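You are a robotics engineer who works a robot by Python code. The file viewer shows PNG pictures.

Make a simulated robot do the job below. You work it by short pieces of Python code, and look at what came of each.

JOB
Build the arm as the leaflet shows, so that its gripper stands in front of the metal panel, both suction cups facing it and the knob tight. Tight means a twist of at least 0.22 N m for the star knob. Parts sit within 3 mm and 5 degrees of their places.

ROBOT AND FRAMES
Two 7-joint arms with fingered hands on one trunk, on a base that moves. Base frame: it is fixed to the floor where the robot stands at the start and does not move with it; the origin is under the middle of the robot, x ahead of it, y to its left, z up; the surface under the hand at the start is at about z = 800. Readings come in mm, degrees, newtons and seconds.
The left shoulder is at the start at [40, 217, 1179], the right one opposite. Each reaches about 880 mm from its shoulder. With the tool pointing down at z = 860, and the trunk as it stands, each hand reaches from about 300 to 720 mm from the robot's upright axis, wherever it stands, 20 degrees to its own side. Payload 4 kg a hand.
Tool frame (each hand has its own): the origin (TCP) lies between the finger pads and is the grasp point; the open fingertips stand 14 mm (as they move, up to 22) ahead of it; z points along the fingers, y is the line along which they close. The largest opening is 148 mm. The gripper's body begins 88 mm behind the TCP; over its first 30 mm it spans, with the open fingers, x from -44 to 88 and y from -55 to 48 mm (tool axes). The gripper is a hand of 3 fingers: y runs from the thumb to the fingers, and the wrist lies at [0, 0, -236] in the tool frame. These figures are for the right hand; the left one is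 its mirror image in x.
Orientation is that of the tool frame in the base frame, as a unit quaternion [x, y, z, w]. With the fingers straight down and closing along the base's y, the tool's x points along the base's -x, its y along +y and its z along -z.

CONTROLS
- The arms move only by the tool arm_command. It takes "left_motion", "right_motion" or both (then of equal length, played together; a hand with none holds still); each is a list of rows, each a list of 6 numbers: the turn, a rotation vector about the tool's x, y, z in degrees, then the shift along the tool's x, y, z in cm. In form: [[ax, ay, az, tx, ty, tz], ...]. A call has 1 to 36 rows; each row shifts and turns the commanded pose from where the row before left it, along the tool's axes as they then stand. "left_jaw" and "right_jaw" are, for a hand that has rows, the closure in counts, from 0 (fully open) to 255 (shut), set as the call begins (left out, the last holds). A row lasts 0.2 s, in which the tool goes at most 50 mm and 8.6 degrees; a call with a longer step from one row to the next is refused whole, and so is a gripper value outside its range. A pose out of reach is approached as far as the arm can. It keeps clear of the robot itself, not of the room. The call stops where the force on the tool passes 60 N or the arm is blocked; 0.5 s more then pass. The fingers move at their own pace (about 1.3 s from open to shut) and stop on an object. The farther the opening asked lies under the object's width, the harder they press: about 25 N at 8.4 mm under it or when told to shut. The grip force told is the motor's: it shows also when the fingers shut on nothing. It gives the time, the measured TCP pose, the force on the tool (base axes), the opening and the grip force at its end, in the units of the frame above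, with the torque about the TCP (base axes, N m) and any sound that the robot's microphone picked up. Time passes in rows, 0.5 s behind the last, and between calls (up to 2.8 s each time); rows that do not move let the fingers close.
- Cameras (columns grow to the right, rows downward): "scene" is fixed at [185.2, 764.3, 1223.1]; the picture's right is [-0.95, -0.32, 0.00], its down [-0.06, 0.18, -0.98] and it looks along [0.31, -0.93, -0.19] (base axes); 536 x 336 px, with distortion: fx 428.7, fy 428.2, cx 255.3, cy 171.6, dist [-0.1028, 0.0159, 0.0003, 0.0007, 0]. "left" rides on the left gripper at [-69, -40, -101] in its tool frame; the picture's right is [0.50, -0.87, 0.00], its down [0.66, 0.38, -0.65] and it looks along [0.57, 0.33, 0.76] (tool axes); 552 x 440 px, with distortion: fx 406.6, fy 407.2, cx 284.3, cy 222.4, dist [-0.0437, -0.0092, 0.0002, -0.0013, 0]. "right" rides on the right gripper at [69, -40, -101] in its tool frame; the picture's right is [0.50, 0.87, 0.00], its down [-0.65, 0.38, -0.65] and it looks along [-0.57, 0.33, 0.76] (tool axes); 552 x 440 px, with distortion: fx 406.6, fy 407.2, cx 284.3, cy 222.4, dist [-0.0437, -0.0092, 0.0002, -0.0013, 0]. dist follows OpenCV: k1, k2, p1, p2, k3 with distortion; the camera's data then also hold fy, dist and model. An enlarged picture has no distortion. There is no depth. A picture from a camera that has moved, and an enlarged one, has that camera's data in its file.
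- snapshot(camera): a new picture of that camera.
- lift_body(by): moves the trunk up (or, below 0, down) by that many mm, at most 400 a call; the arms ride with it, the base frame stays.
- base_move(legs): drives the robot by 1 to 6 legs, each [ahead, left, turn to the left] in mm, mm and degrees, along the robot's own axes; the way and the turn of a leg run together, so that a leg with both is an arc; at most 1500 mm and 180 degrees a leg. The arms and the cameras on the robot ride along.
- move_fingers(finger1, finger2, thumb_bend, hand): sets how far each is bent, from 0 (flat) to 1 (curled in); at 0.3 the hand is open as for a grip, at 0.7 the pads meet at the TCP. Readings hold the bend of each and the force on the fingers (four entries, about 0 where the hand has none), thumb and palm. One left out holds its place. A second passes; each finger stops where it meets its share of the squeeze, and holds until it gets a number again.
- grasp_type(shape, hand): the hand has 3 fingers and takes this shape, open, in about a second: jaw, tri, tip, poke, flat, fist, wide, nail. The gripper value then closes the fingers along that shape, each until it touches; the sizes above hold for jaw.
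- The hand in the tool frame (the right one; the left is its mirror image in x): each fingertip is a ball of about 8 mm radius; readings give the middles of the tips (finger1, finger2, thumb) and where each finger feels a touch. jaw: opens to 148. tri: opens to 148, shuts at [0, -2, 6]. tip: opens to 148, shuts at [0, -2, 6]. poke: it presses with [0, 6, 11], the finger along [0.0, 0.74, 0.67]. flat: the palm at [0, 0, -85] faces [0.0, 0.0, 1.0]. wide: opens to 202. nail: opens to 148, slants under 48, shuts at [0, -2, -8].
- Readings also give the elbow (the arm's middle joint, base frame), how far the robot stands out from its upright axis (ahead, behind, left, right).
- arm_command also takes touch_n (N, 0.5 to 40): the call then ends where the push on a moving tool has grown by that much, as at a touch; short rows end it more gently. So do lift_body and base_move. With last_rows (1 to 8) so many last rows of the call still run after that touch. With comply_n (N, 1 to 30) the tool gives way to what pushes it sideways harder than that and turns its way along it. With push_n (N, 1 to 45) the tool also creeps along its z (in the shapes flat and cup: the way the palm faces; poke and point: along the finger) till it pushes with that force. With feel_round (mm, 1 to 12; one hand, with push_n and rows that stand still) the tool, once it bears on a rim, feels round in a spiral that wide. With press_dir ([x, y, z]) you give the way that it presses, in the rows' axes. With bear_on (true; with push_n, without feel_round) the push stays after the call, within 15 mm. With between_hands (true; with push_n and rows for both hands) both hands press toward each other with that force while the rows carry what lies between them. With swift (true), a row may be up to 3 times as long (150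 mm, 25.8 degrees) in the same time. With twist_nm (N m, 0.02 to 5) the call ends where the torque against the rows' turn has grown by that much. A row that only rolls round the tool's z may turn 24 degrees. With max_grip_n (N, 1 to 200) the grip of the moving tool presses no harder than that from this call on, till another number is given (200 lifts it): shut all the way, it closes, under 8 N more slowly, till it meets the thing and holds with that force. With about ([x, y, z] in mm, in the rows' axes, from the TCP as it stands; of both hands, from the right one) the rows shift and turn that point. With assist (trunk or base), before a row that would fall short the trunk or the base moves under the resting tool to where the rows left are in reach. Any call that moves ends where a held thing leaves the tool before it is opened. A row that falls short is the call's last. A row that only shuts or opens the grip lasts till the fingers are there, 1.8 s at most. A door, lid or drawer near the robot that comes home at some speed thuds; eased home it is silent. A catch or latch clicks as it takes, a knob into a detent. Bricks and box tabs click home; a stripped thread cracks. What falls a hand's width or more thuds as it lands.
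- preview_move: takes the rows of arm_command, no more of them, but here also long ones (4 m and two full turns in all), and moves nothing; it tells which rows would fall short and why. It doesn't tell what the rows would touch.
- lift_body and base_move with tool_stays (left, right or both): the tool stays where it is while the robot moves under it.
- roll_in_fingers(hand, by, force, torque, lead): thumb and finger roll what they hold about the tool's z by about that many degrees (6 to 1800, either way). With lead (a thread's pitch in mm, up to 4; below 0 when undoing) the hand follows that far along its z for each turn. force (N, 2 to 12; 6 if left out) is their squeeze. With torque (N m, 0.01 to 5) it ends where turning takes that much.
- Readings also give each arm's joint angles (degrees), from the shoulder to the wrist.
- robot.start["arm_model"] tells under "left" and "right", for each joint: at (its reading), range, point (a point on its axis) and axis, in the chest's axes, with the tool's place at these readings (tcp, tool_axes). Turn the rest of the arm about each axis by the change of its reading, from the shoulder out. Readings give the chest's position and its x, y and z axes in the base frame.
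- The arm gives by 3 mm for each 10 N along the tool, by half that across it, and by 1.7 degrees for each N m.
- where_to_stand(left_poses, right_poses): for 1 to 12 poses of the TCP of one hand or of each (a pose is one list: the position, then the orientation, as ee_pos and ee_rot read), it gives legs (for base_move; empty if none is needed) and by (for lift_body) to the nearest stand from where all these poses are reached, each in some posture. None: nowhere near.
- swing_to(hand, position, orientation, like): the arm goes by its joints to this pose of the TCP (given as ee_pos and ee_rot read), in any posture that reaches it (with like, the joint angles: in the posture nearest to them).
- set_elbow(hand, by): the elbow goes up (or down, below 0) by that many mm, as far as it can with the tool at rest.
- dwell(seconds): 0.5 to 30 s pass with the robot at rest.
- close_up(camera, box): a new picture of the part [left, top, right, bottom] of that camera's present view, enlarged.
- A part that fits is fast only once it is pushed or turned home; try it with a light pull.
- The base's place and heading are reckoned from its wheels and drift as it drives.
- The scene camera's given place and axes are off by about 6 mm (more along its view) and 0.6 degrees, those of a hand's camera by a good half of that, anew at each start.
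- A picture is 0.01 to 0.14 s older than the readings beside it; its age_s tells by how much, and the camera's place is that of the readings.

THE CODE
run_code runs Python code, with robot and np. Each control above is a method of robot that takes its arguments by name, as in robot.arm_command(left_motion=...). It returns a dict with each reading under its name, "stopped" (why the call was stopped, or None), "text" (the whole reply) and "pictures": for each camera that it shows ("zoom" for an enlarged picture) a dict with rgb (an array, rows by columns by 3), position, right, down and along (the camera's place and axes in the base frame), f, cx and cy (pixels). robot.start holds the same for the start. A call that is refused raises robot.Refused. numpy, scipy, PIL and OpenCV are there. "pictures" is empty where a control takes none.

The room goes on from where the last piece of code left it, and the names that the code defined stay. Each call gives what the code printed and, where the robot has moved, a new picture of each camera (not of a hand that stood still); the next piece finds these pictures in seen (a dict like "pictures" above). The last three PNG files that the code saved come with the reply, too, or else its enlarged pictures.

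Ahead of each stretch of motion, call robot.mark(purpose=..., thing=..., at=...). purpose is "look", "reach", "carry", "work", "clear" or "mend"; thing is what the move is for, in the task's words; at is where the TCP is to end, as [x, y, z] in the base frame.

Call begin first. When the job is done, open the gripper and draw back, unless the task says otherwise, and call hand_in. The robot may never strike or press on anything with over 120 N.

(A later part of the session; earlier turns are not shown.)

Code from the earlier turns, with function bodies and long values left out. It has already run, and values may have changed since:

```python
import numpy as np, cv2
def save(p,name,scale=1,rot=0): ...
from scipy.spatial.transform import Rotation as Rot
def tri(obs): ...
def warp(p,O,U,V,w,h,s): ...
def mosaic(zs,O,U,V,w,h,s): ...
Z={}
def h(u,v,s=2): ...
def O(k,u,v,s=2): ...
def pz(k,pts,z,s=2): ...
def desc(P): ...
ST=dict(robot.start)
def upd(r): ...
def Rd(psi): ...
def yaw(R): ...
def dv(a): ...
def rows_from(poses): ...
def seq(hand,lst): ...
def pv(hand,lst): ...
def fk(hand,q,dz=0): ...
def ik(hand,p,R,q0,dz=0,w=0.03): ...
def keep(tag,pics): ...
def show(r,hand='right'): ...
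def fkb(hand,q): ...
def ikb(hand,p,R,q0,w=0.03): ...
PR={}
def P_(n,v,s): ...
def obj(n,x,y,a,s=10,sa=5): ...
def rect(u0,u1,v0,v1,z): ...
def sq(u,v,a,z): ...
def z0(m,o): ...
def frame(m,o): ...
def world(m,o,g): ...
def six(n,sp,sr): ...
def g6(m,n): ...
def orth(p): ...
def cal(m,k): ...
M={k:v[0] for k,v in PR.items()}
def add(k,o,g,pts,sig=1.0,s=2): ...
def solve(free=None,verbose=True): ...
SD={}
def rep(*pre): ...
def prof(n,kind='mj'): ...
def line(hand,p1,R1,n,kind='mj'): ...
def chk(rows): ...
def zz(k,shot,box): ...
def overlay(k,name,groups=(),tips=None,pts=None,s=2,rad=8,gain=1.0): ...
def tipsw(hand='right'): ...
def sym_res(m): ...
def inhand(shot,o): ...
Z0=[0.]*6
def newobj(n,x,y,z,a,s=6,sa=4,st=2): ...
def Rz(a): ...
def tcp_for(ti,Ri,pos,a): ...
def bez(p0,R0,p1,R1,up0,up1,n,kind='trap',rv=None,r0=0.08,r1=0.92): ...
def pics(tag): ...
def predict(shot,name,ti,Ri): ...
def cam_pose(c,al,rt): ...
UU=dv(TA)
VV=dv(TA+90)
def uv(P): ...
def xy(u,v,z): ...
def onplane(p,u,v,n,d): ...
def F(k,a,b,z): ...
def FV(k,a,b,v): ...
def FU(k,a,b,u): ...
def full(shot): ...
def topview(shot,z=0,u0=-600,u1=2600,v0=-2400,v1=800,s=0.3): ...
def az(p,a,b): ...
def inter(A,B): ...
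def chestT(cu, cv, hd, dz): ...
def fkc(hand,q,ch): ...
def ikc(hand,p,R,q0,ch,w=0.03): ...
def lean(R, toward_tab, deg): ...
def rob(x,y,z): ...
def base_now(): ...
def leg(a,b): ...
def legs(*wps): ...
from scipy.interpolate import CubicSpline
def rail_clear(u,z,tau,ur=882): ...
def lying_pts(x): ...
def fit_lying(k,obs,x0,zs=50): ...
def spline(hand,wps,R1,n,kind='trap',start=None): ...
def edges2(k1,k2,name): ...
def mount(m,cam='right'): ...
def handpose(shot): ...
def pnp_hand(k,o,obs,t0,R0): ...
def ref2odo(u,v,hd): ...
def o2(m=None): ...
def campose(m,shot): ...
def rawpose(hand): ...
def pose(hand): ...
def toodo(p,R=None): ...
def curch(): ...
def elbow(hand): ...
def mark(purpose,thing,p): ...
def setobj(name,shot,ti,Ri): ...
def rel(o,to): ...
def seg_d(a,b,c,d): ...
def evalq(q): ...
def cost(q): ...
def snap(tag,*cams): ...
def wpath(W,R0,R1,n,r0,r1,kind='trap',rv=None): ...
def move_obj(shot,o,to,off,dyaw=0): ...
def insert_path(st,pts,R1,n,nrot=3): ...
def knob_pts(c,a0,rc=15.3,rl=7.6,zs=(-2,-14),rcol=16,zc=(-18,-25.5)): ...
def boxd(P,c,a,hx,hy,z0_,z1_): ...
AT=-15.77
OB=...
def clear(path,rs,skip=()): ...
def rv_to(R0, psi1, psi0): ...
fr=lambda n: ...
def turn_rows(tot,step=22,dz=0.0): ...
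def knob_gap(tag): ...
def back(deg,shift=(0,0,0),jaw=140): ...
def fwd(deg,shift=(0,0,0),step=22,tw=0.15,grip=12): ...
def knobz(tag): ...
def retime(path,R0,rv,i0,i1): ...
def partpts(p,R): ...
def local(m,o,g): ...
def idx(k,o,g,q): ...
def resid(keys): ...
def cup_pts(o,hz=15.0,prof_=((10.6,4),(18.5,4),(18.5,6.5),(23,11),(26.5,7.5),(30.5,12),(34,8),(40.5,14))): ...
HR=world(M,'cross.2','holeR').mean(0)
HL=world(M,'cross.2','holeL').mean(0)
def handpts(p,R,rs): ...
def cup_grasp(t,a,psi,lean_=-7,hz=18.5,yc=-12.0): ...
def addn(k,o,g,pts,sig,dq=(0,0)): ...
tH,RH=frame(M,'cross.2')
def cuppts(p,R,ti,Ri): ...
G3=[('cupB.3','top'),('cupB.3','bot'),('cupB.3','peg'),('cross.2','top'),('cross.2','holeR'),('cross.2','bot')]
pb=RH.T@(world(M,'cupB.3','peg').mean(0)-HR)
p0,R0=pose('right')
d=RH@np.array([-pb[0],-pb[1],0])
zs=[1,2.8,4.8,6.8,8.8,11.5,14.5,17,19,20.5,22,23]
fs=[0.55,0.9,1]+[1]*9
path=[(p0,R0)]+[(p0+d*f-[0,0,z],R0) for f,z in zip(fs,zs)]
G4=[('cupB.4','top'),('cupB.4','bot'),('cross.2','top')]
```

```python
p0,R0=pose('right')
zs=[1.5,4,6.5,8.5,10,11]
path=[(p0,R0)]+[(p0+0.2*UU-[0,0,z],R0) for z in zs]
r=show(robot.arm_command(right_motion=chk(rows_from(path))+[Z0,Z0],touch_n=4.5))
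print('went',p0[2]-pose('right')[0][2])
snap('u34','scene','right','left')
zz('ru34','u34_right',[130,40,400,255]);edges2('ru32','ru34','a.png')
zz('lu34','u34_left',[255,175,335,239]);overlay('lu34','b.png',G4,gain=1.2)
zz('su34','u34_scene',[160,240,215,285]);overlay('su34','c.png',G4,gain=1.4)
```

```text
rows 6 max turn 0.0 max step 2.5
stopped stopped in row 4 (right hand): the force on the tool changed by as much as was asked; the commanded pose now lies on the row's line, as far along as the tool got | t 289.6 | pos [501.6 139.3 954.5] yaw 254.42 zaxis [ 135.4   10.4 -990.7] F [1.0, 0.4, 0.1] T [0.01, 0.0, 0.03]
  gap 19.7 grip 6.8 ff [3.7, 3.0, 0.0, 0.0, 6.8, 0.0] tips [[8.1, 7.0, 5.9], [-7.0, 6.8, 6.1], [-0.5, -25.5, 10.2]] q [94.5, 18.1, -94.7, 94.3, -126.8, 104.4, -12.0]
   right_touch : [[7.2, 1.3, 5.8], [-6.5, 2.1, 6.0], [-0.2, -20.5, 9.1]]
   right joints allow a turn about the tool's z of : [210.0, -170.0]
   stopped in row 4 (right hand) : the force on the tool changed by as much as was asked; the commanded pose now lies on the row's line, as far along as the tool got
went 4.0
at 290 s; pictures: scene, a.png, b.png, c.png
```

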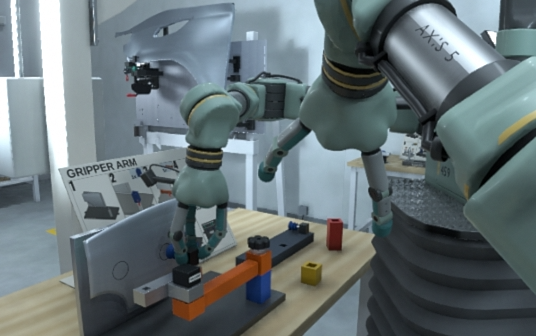

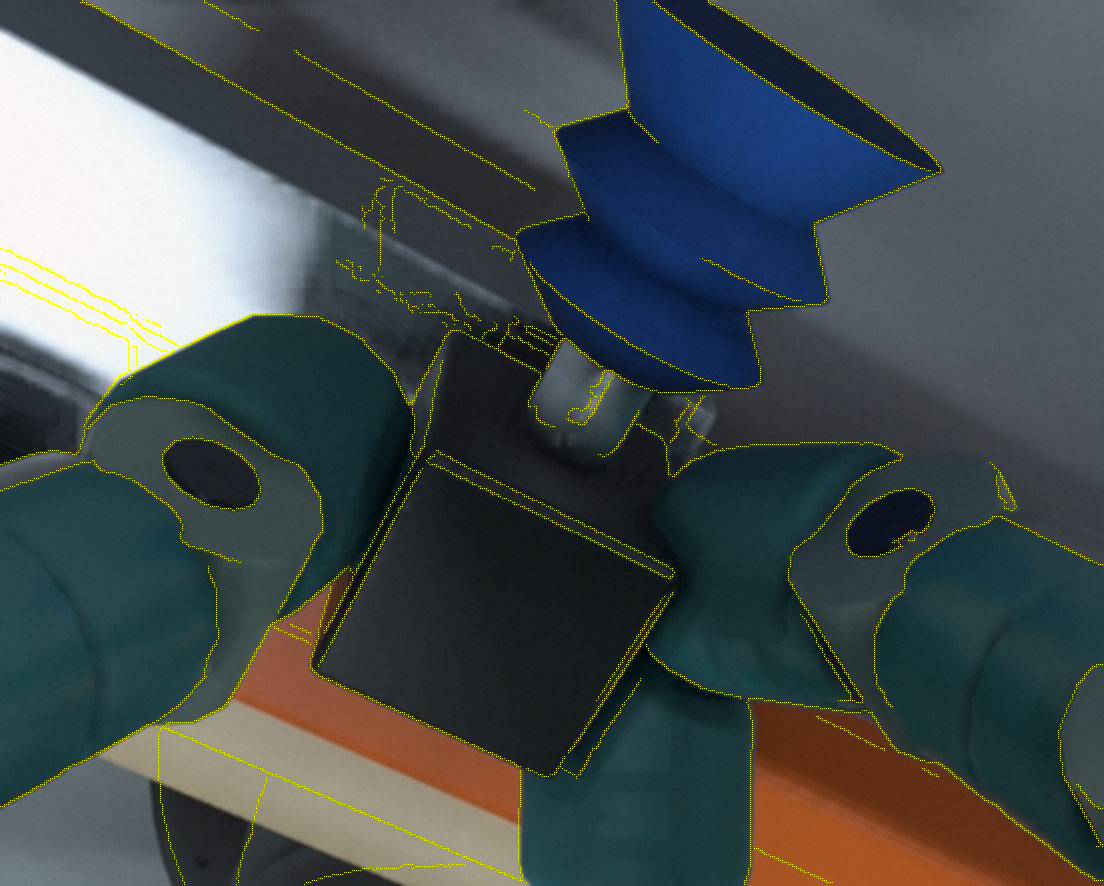

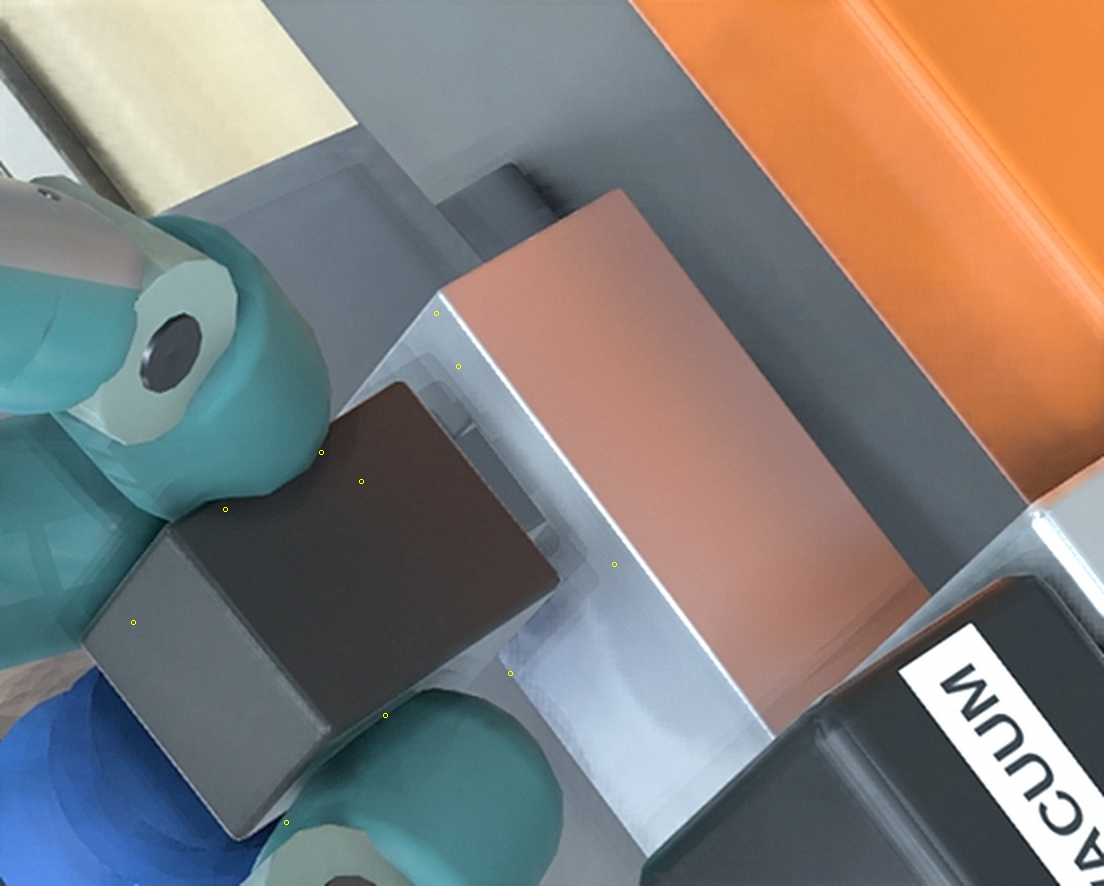

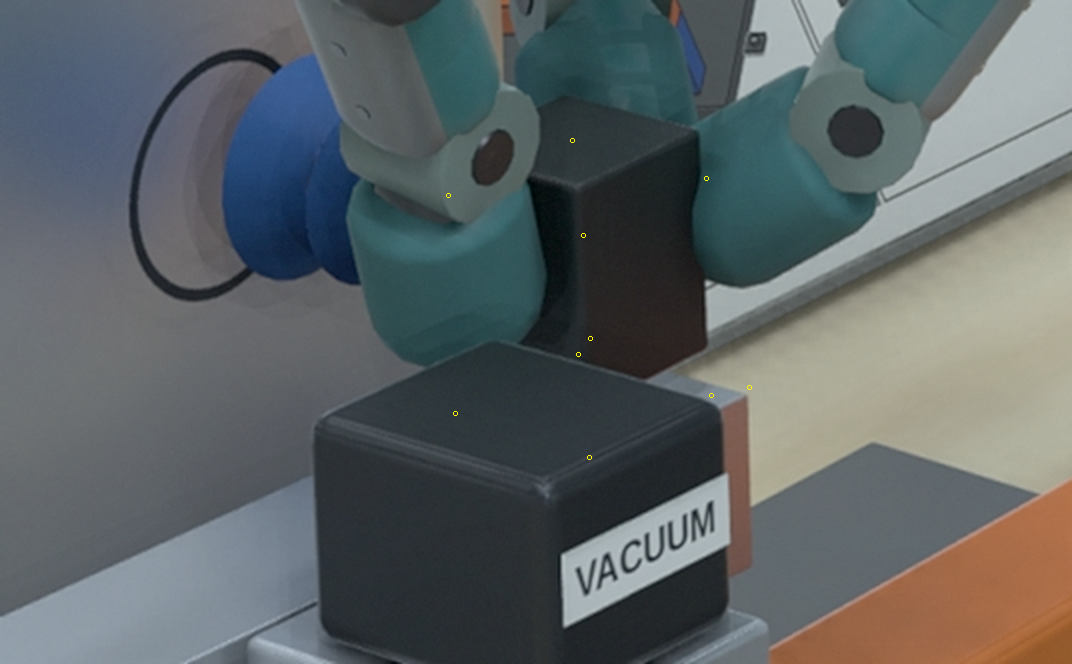

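```python
p0,R0=pose('right')
zs=[1.2,2.6,4,5.4,6.8,8.2,9.4,10.4]
path=[(p0,R0)]+[(p0-[0,0,z],R0) for z in zs]
mark('work','suction cup',p0-[0,0,7])
r=show(robot.arm_command(right_motion=chk(rows_from(path))+[Z0,Z0],touch_n=14))
print('went',p0[2]-pose('right')[0][2])
snap('u35','scene','right','left')
zz('ru35','u35_right',[130,40,400,255]);edges2('ru32','ru35','a.png')
zz('lu35','u35_left',[255,175,335,239]);overlay('lu35','b.png',G4,gain=1.2)
zz('su35','u35_scene',[130,245,220,330]);overlay('su35','c.png',G4+[('cross.2','bot'),('beam.5','stop'),('beam.5','sbot')],gain=1.4)
```

```text
rows 8 max turn 0.0 max step 1.4
stopped None | t 291.9 | pos [499.7 140.  947.9] yaw 254.31 zaxis [ 139.8   13.8 -990.1] F [-0.8, -0.3, 6.6] T [0.06, -0.04, 0.0]
  gap 19.2 grip 7.7 ff [4.7, 4.0, 0.0, 0.1, 7.0, 0.0] tips [[7.0, 6.7, 5.0], [-7.0, 6.6, 4.3], [-0.5, -25.5, 10.2]] q [93.6, 18.1, -94.9, 94.5, -127.5, 103.6, -11.3]
   left_mean force : [-0.21, -0.29, -0.45]
   right_mean force : [0.63, -0.48, 6.56]
   right_touch : [[5.4, 1.9, 5.6], [-6.3, 2.0, 6.0], [0.2, -21.6, 8.7]]
   right joints allow a turn about the tool's z of : [210.0, -170.0]
went 6.600000000000023
at 292 s; pictures: scene, right, a.png, b.png, c.png
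```

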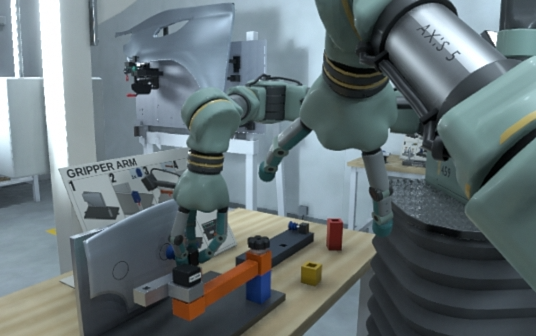

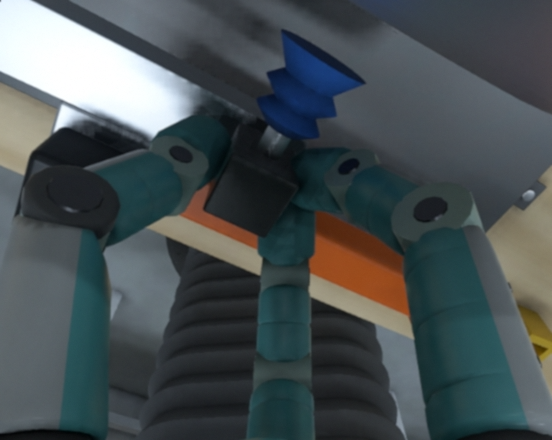

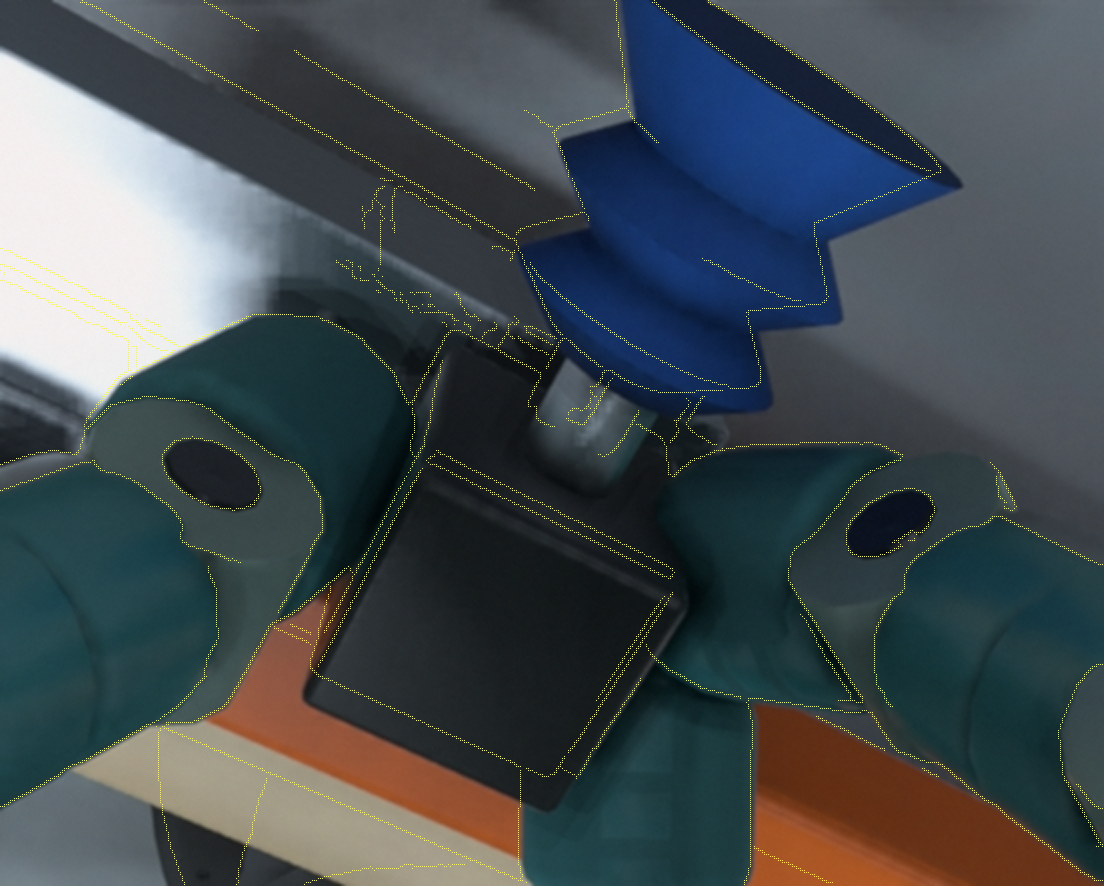

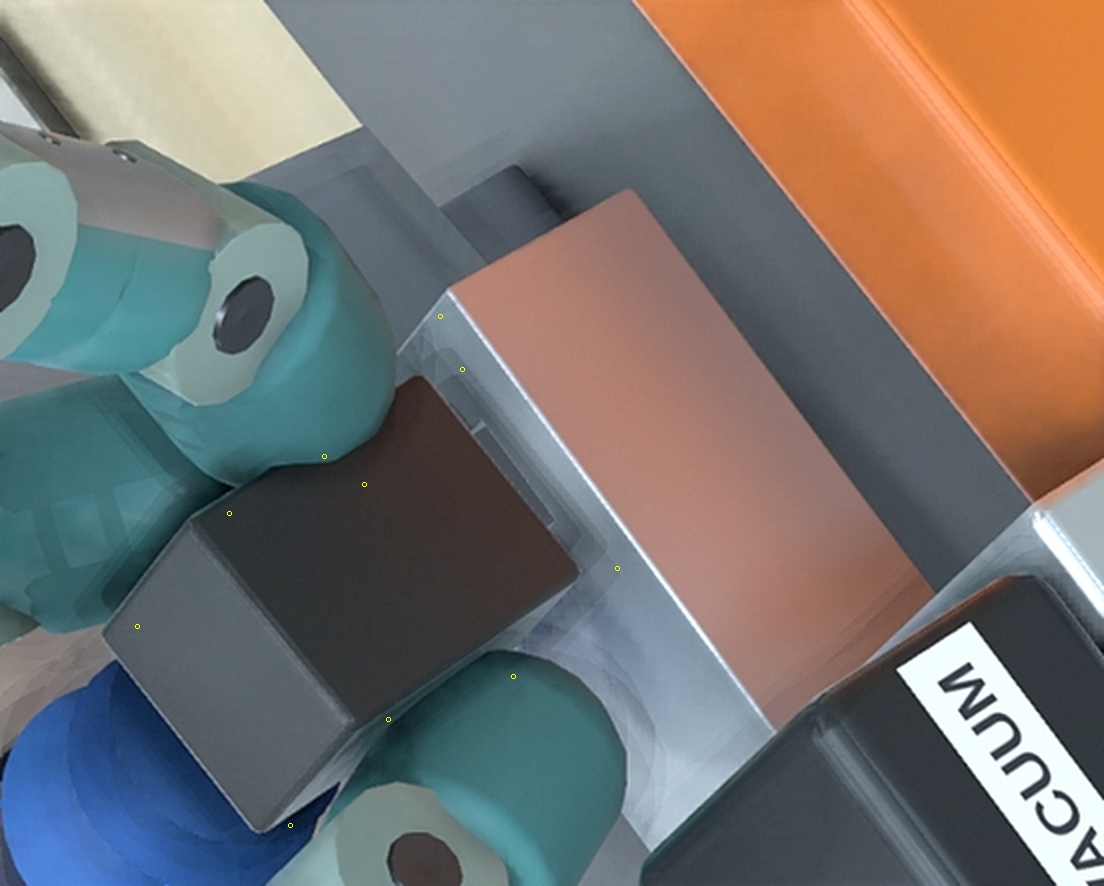

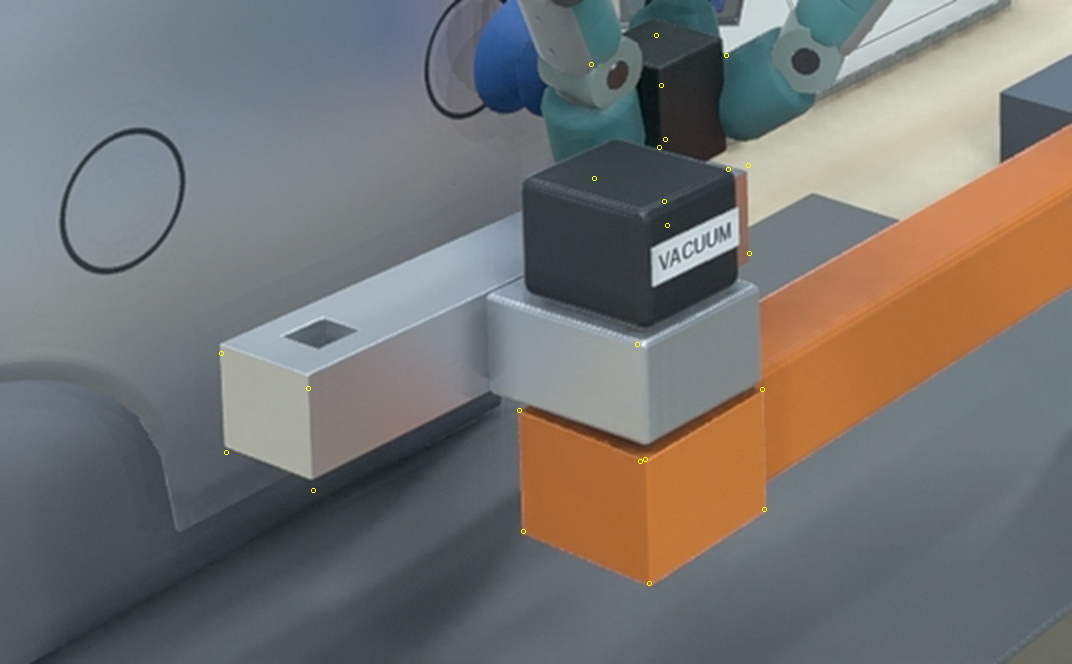

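```python
r=show(robot.move_fingers(finger1=0.645,finger2=0.645,thumb_bend=0.58,hand='right'))
print(ST['right_bend'],ST.get('right_touch'))
snap('u36','scene','right','left')
newobj('cupB.5',HR[0],HR[1],HR[2]+4,M['cross.2_a'],s=3,sa=3,st=4)
G5=[('cupB.5','top'),('cupB.5','bot'),('cross.2','top')]
zz('ru36','u36_right',[130,40,400,255]);overlay('ru36','a.png',G5,tips=tipsw(),gain=1.8)
zz('lu36','u36_left',[255,175,335,239]);overlay('lu36','b.png',G5,gain=1.2)
zz('su36','u36_scene',[130,245,220,330]);overlay('su36','c.png',G5+[('cross.2','bot'),('beam.5','stop'),('beam.5','sbot')],gain=1.4)
```

```text
stopped None | t 293.8 | pos [500.3 139.8 944.4] yaw 254.28 zaxis [ 133.5   10.4 -991. ] F [0.8, 0.6, 0.3] T [-0.03, 0.04, -0.01]
  gap 30.0 grip 0.1 ff [0.1, 0.0, 0.0, 0.0, 0.0, 0.0] tips [[15.5, 10.6, 5.7], [-17.3, 10.1, 5.2], [-0.5, -32.0, 6.3]] q [93.4, 18.2, -95.1, 94.8, -127.6, 103.6, -11.2]
   left_mean force : [-0.06, 0.04, 0.1]
   right_mean force : [0.05, -0.09, 0.71]
[0.64, 0.64, 0.57] [[5.4, 1.9, 5.6], [-6.3, 2.0, 6.0], [0.2, -21.6, 8.7]]
at 294 s; pictures: scene, right, a.png, b.png, c.png
```

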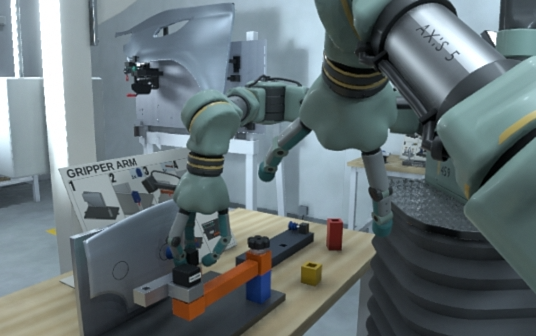

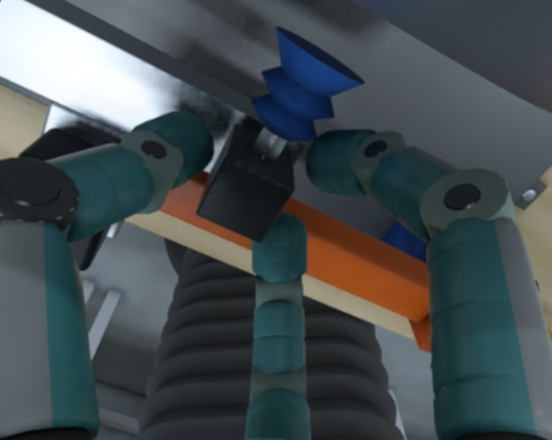

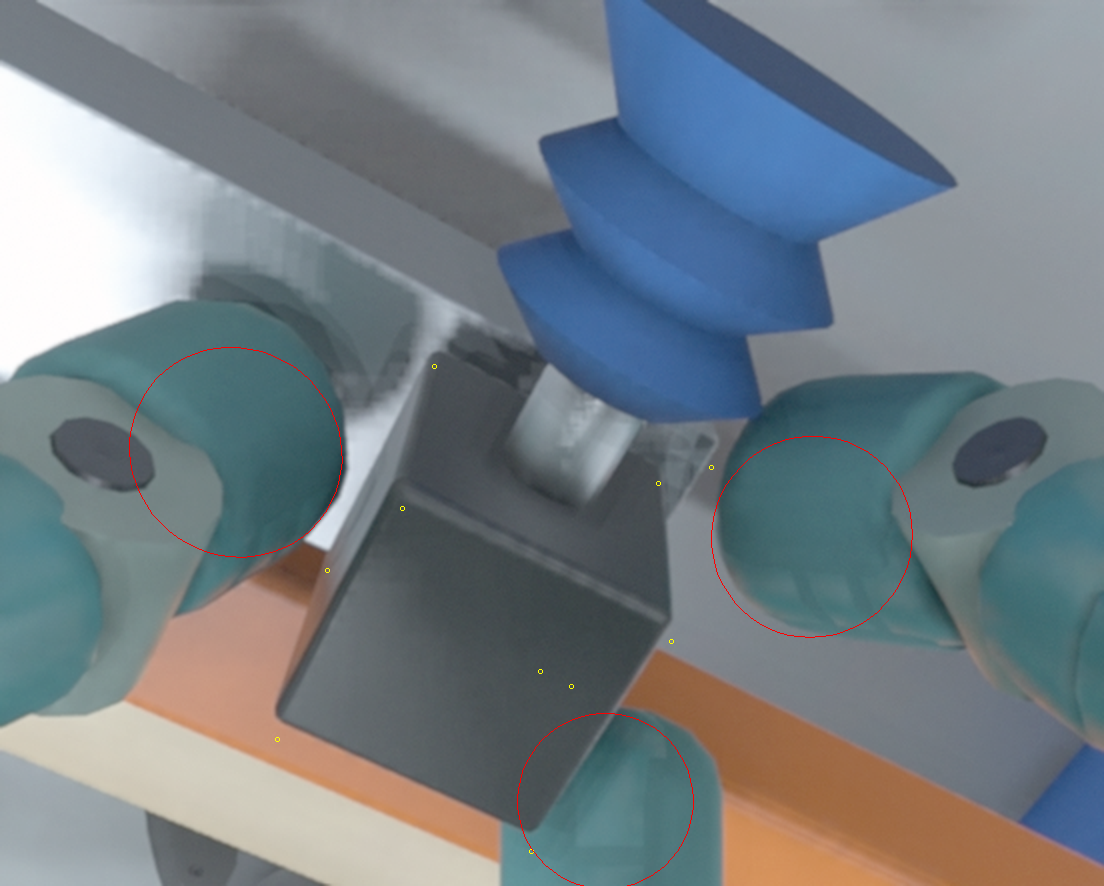

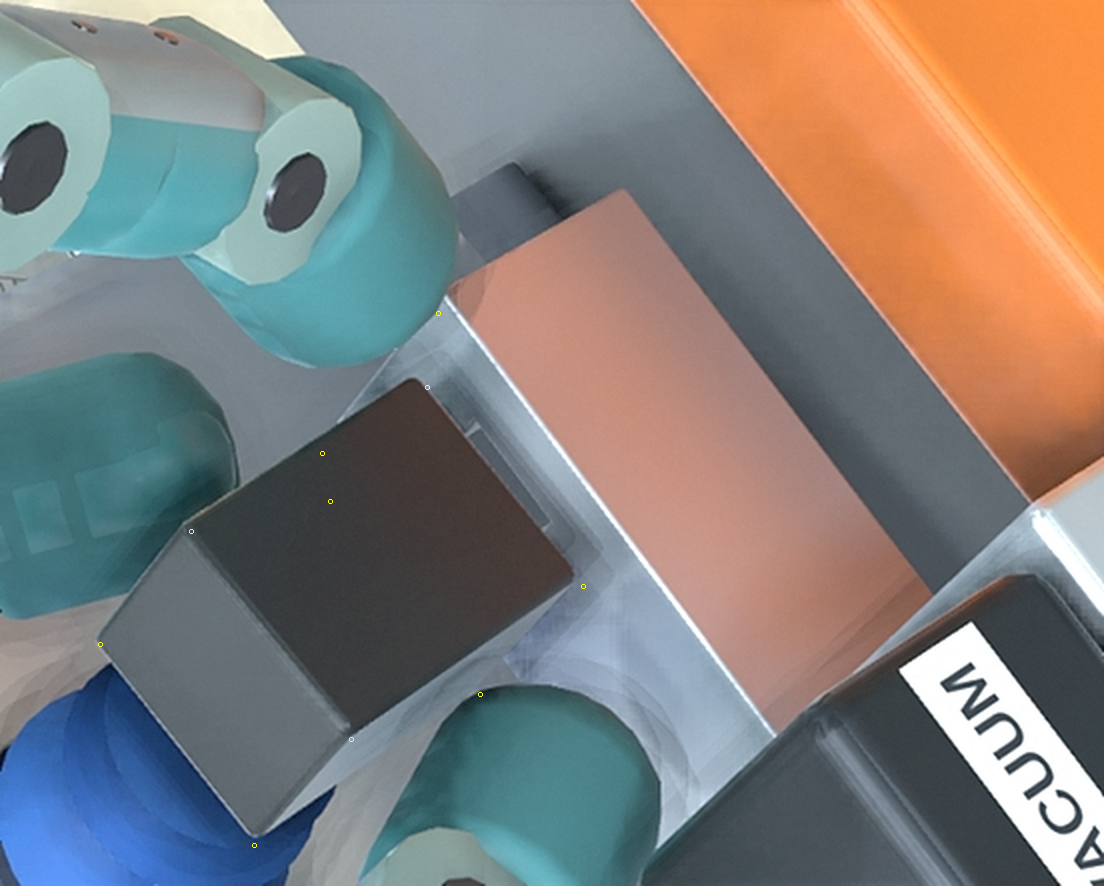

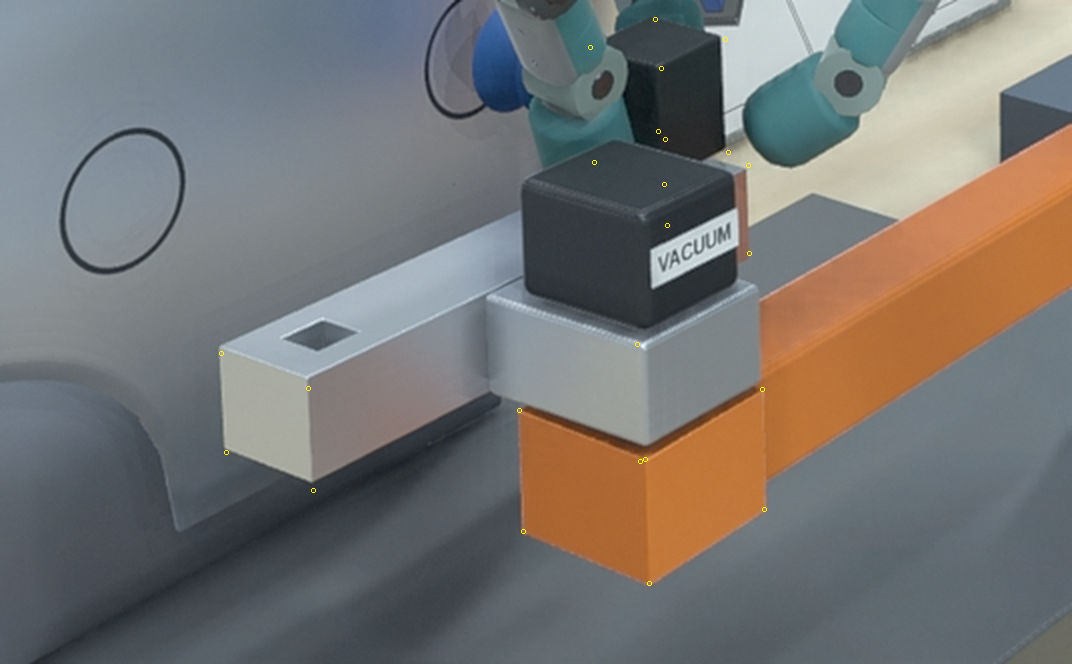

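```python
addn('ru36','cupB.5','top',[(402,487),(672,618),(531,834),(274,716)],1.3,(0,-21))
addn('ru36','cupB.5','bot',[(432,349)],1.6,(0,-17))
addn('lu36','cupB.5','top',[(187,524),(349,730),(256,839),(97,639)],1.2,(-2,-8));addn('lu36','cupB.5','bot',[(416,375),(576,574)],1.2,(-9,-12))
add('su36','cupB.5','top',[(655,17),(721,36),(657,66)],1.2);add('su36','cupB.5','bot',[(724,148)],1.2)
for i in range(3): PR['u36_right_p%d'%i]=(0,1.5);PR['u36_left_p%d'%i]=(0,1.0)
solve(free=lambda n:n.startswith(('u36_','cupB.5')),verbose=False);resid(('ru36','lu36','su36'))
rel('cupB.5','cross.2')
hp,hR=handpose('u36_right');top=world(M,'cupB.5','top').mean(0);print('top',uv(top),'in tool',hR.inv().apply(top-hp),uv(hp))
th=hp+hR.apply([0,-33.5,6.5]);dl=top-th;print('thumb to top',uv(dl))
p0,R0=pose('right');dh=dl*[1,1,0]+0.5*UU-0.8*VV;zt_=dl[2]+12   # rise at which the tip just touches
pts=[p0+[0,0,z]+dh*f for z,f in ((4,0),(12,0),(22,0),(zt_+2,0.03),(zt_+5,0.3),(zt_+5,0.7),(zt_+3,0.97),(zt_,1))]
pts+=[pts[-1]-[0,0,1.6*i] for i in range(1,14)]
path=[(p0,R0)]+[(p,R0) for p in pts];rows=chk(rows_from(path));clear(path,(19,19,32),skip=('cupB','cupBb'));print(zt_)
```

```text
cupB.5 in cross.2 [ 40.5 -50.5  25.8] rot [-0.91, 0.3, 0.33]
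top [444.5 280.8 957.1] in tool [  3.  -12.9 -12. ] [443.  268.5 944.2]
thumb to top [  0.6 -21.4  17.7]
rows 21 max turn 0.0 max step 10.0
{'beam': (26.3, 0), 'panel': (7.1, 5), 'box': (8.8, 0), 'stem': (14.7, 0), 'bar': (3.7, 0)}
29.70648355698347
at 294 s; pictures: none, as the robot has not moved
```

```python
mark('work','suction cup',pts[7]-[0,0,7])
r=show(robot.arm_command(right_motion=rows+[Z0,Z0],touch_n=17))
print('z from start',pose('right')[0][2]-p0[2])
snap('u37','scene','right','left')
zz('ru37','u37_right',[60,0,330,215]);overlay('ru37','a.png',G4,gain=1.8)
zz('lu37','u37_left',[255,175,335,239]);overlay('lu37','b.png',G4,gain=1.2)
zz('su37','u37_scene',[130,245,220,330]);overlay('su37','c.png',G4+[('cross.2','bot'),('beam.5','stop'),('beam.5','sbot')],gain=1.4)
```

```text
stopped stopped in row 23 (right hand): the force on the tool changed by as much as was asked; the commanded pose now lies on the row's line, as far along as the tool got | t 299.7 | pos [497.8 119.1 964.9] yaw 254.15 zaxis [ 146.3   36.9 -988.6] F [-0.4, -0.2, 3.3] T [0.11, -0.03, 0.0]
  gap 25.4 grip 1.7 ff [0.0, 0.0, 0.0, 0.0, 3.2, 0.0] tips [[15.5, 10.6, 5.7], [-17.3, 10.1, 5.2], [0.1, -26.5, 5.7]] q [95.4, 22.3, -94.1, 99.9, -126.8, 103.7, -10.0]
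   left_mean force : [-0.01, -0.25, 0.62]
   right_mean force : [1.79, 0.37, 17.69]
   right_touch : [None, None, [-5.0, -29.4, 15.5]]
   right joints allow a turn about the tool's z of : [210.0, -170.0]
   heard : snap
   stopped in row 23 (right hand) : the force on the tool changed by as much as was asked; the commanded pose now lies on the row's line, as far along as the tool got
z from start 20.5
at 300 s; pictures: scene, right, a.png, b.png, c.png
```

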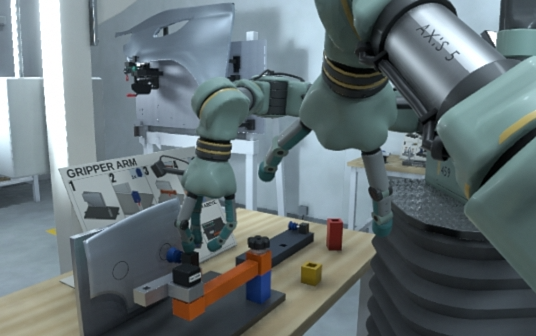

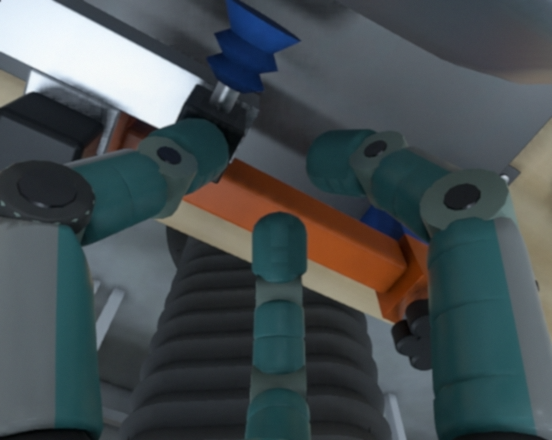

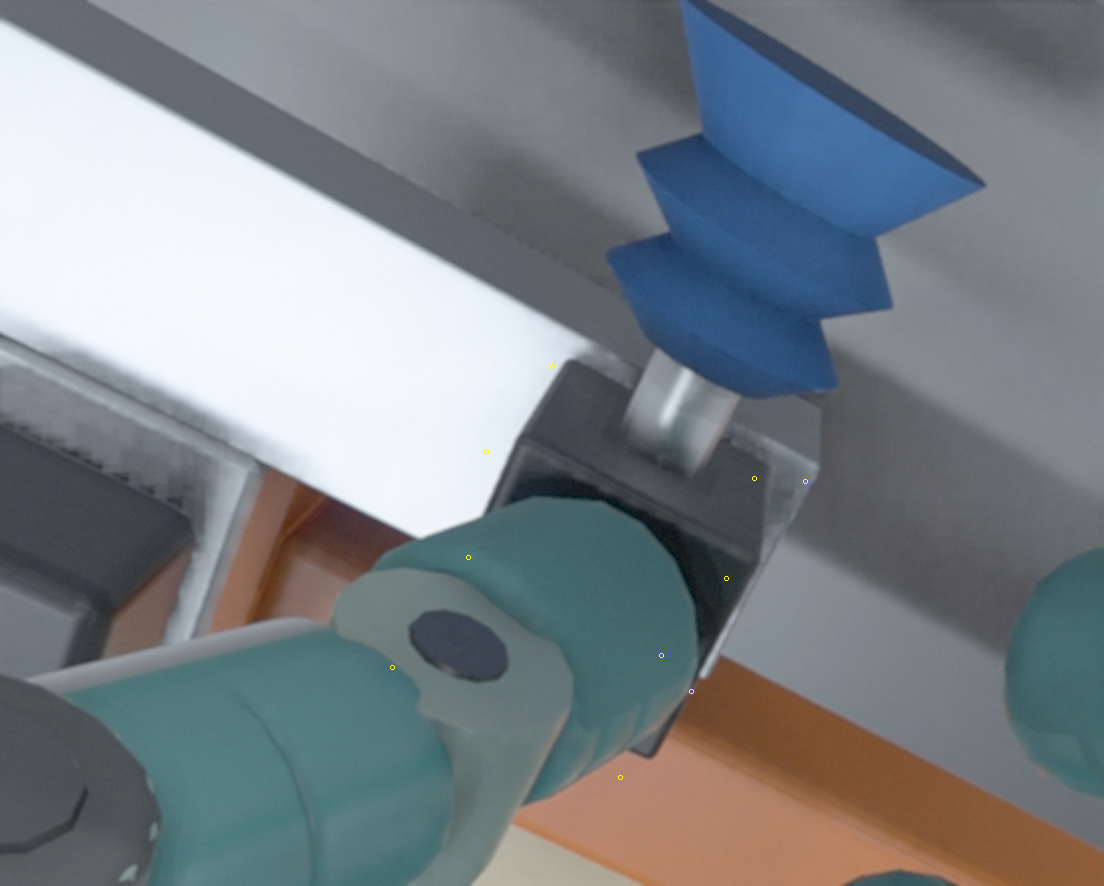

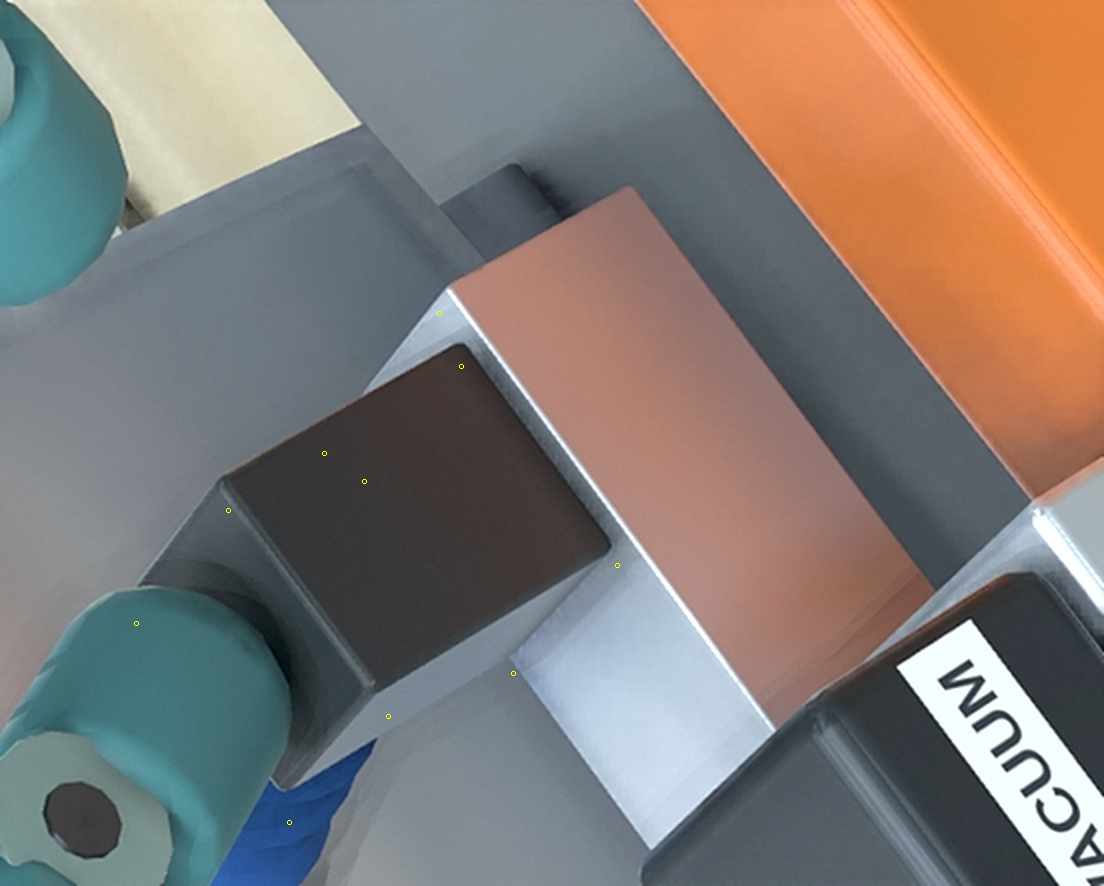

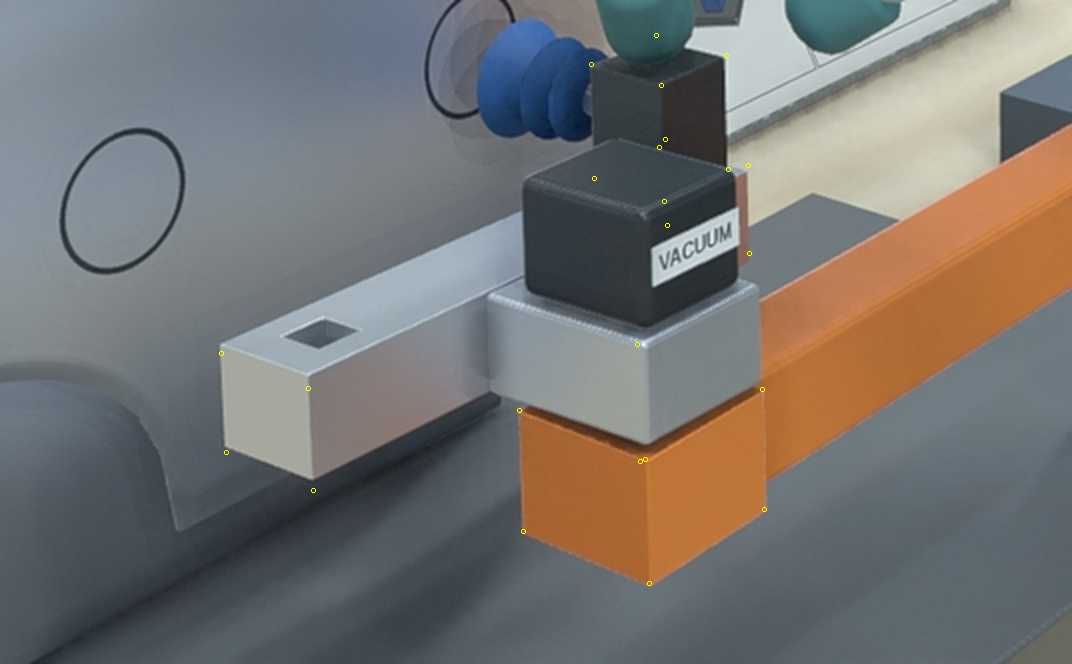

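```python
zz('lu37l','u37_left',[70,110,270,270]);save(Z['lu37l'],'a.png',2,rot=-120)
p0,R0=pose('right');print(uv(p0))
tA=np.array([M['cupA_x'],M['cupA_y'],826.3])+0.8*UU-0.4*VV
PG,RG=cup_grasp(tA,AT,90,-6,hz=19.5,yc=-14.5);PH=PG+[0,0,25]
W=np.array([p0,xy(444,243,985),xy(445,200,1005),xy(455,100,1008),xy(474,-40,990),xy(490,-165,950),xy(497,-222,905),PH])
s=np.r_[0,np.cumsum(np.linalg.norm(np.diff(W,axis=0),axis=1))];L=s[-1]
fp=CubicSpline(s,W,bc_type=((1,[0,0,1.]),(1,[0,0,-1.])))
st=np.r_[4,10,15,19,np.full(19,21.),19,16,12,8,3];st*=L/st.sum()
rv=(RG*R0.inv()).as_rotvec();print(np.degrees(rv))
# yaw and lean interpolated apart, so that the lean stays away from the panel
def tiltyaw(R):
    z=R.as_matrix()[:,2];ax=np.cross([0,0,-1.],z);T=Rot.from_rotvec(ax/np.linalg.norm(ax)*np.arcsin(np.linalg.norm(ax)));return T.as_rotvec(),yaw(T.inv()*R)
T0,y0=tiltyaw(R0);T1,y1=tiltyaw(RG);print(y0,y1)
w=np.r_[0,0,0,0.3,0.7,np.ones(21),0.5,0];sr=np.cumsum(w)/w.sum()
path=[(p0,R0)]+[(fp(x),Rot.from_rotvec(T0+(T1-T0)*y)*Rd(y0+(y1-y0)*y)) for x,y in zip(np.cumsum(st),sr)]
OB['cupR']=(xy(444.5,279.5,0),AT,11,11,924,952);OB.pop('cupB');OB.pop('cupBb')
rows=chk(rows_from(path));clear(path,(19,19,32))
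print([uv(p).round(0).tolist() for p,_ in path])
print(robot.preview_move(right_motion=rows)['text'][:200])
PDL,RL=cup_grasp(HL,AT,90,-7.5)
ext=[path[0],path[5],path[10],path[15],path[20],path[-1],(PG,RG),(PG+[0,0,60],RG),(xy(445,150,1005),RL),(xy(443,385,1005),RL),(PDL,RL),(PDL+[0,0,30]+22*VV,RL),(PDL+[0,0,5]+22*VV,RL)]
print(robot.preview_move(right_motion=rows_from(ext))['text'][:900])
q=np.array(ST['right_joint angles']);ch=curch()
for i,(p,R) in enumerate(path+ext[6:]):
    q,e,_=ikc('right',p,R,q,ch)
    if i>=len(path)-1: print(q.round(0),round(e,2))
```

```text
[446.8 249.9 964.9]
[  22.1    0.8 -178. ]
253.86542891780948 74.23
rows 28 max turn 8.0 max step 24.2
{'cupA': (10.3, 28), 'cupAb': (8.0, 28), 'panel': (12.2, 0), 'box': (30.7, 0), 'bar': (27.9, 0), 'cupR': (1.4, 0)}
[[447.0, 250.0, 965.0], [447.0, 250.0, 969.0], [445.0, 246.0, 980.0], [443.0, 236.0, 992.0], [443.0, 218.0, 1001.0], [446.0, 194.0, 1006.0], [448.0, 171.0, 1009.0], [450.0, 148.0, 1010.0], [452.0, 126.0, 1009.0], [455.0, 104.0, 1008.0], [457.0, 82.0, 1007.0], [460.0, 59.0, 1005.0], [463.0, 37.0, 1002.0], [466.0, 14.0, 999.0], [470.0, -8.0, 996.0], [473.0, -30.0, 992.0], [476.0, -52.0, 987.0], [479.0, -74.0, 982.0], [481.0, -96.0, 976.0], [484.0, -117.0, 969.0], [487.0, -138.0, 962.0], [489.0, -160.0, 953.0], [492.0, -180.0, 942.0], [494.0, -200.0, 930.0], [496.0, -215.0, 915.0], [497.0, -224.0, 901.0], [498.0, -229.0, 889.0], [498.0, -230.0, 880.0], [498.0, -230.0, 877.0]]
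every row is in reach
right fingertips at the last pose, as now bent (base frame): [[456.0, -352.0, 870.0], [487.0, -364.0, 873.0], [458.0, -393.0, 871.0]]
every row is in reach
right fingertips at the last pose, as now bent (base frame): [[625.0, 273.0, 944.0], [655.0, 262.0, 949.0], [627.0, 233.0, 947.0]]
[  78.   98.  -95.  125. -129.   87.  129.] 0.0
[  76.   96.  -98.  124. -130.   81.  133.] 0.0
[  80.   99.  -89.  127. -128.   94.  125.] 0.01
[  96.   35.  -87.  114. -131.  120.  163.] 0.01
[  96.   -4.  -90.   56. -130.  115.  146.] 0.04
[  90.   -5.  -90.   54. -132.  110.  148.] 0.0
[  94.  -11.  -90.   42. -130.  111.  141.] 0.01
[  91.  -11.  -91.   43. -131.  109.  143.] 0.0
at 300 s; pictures: scene, a.png
```

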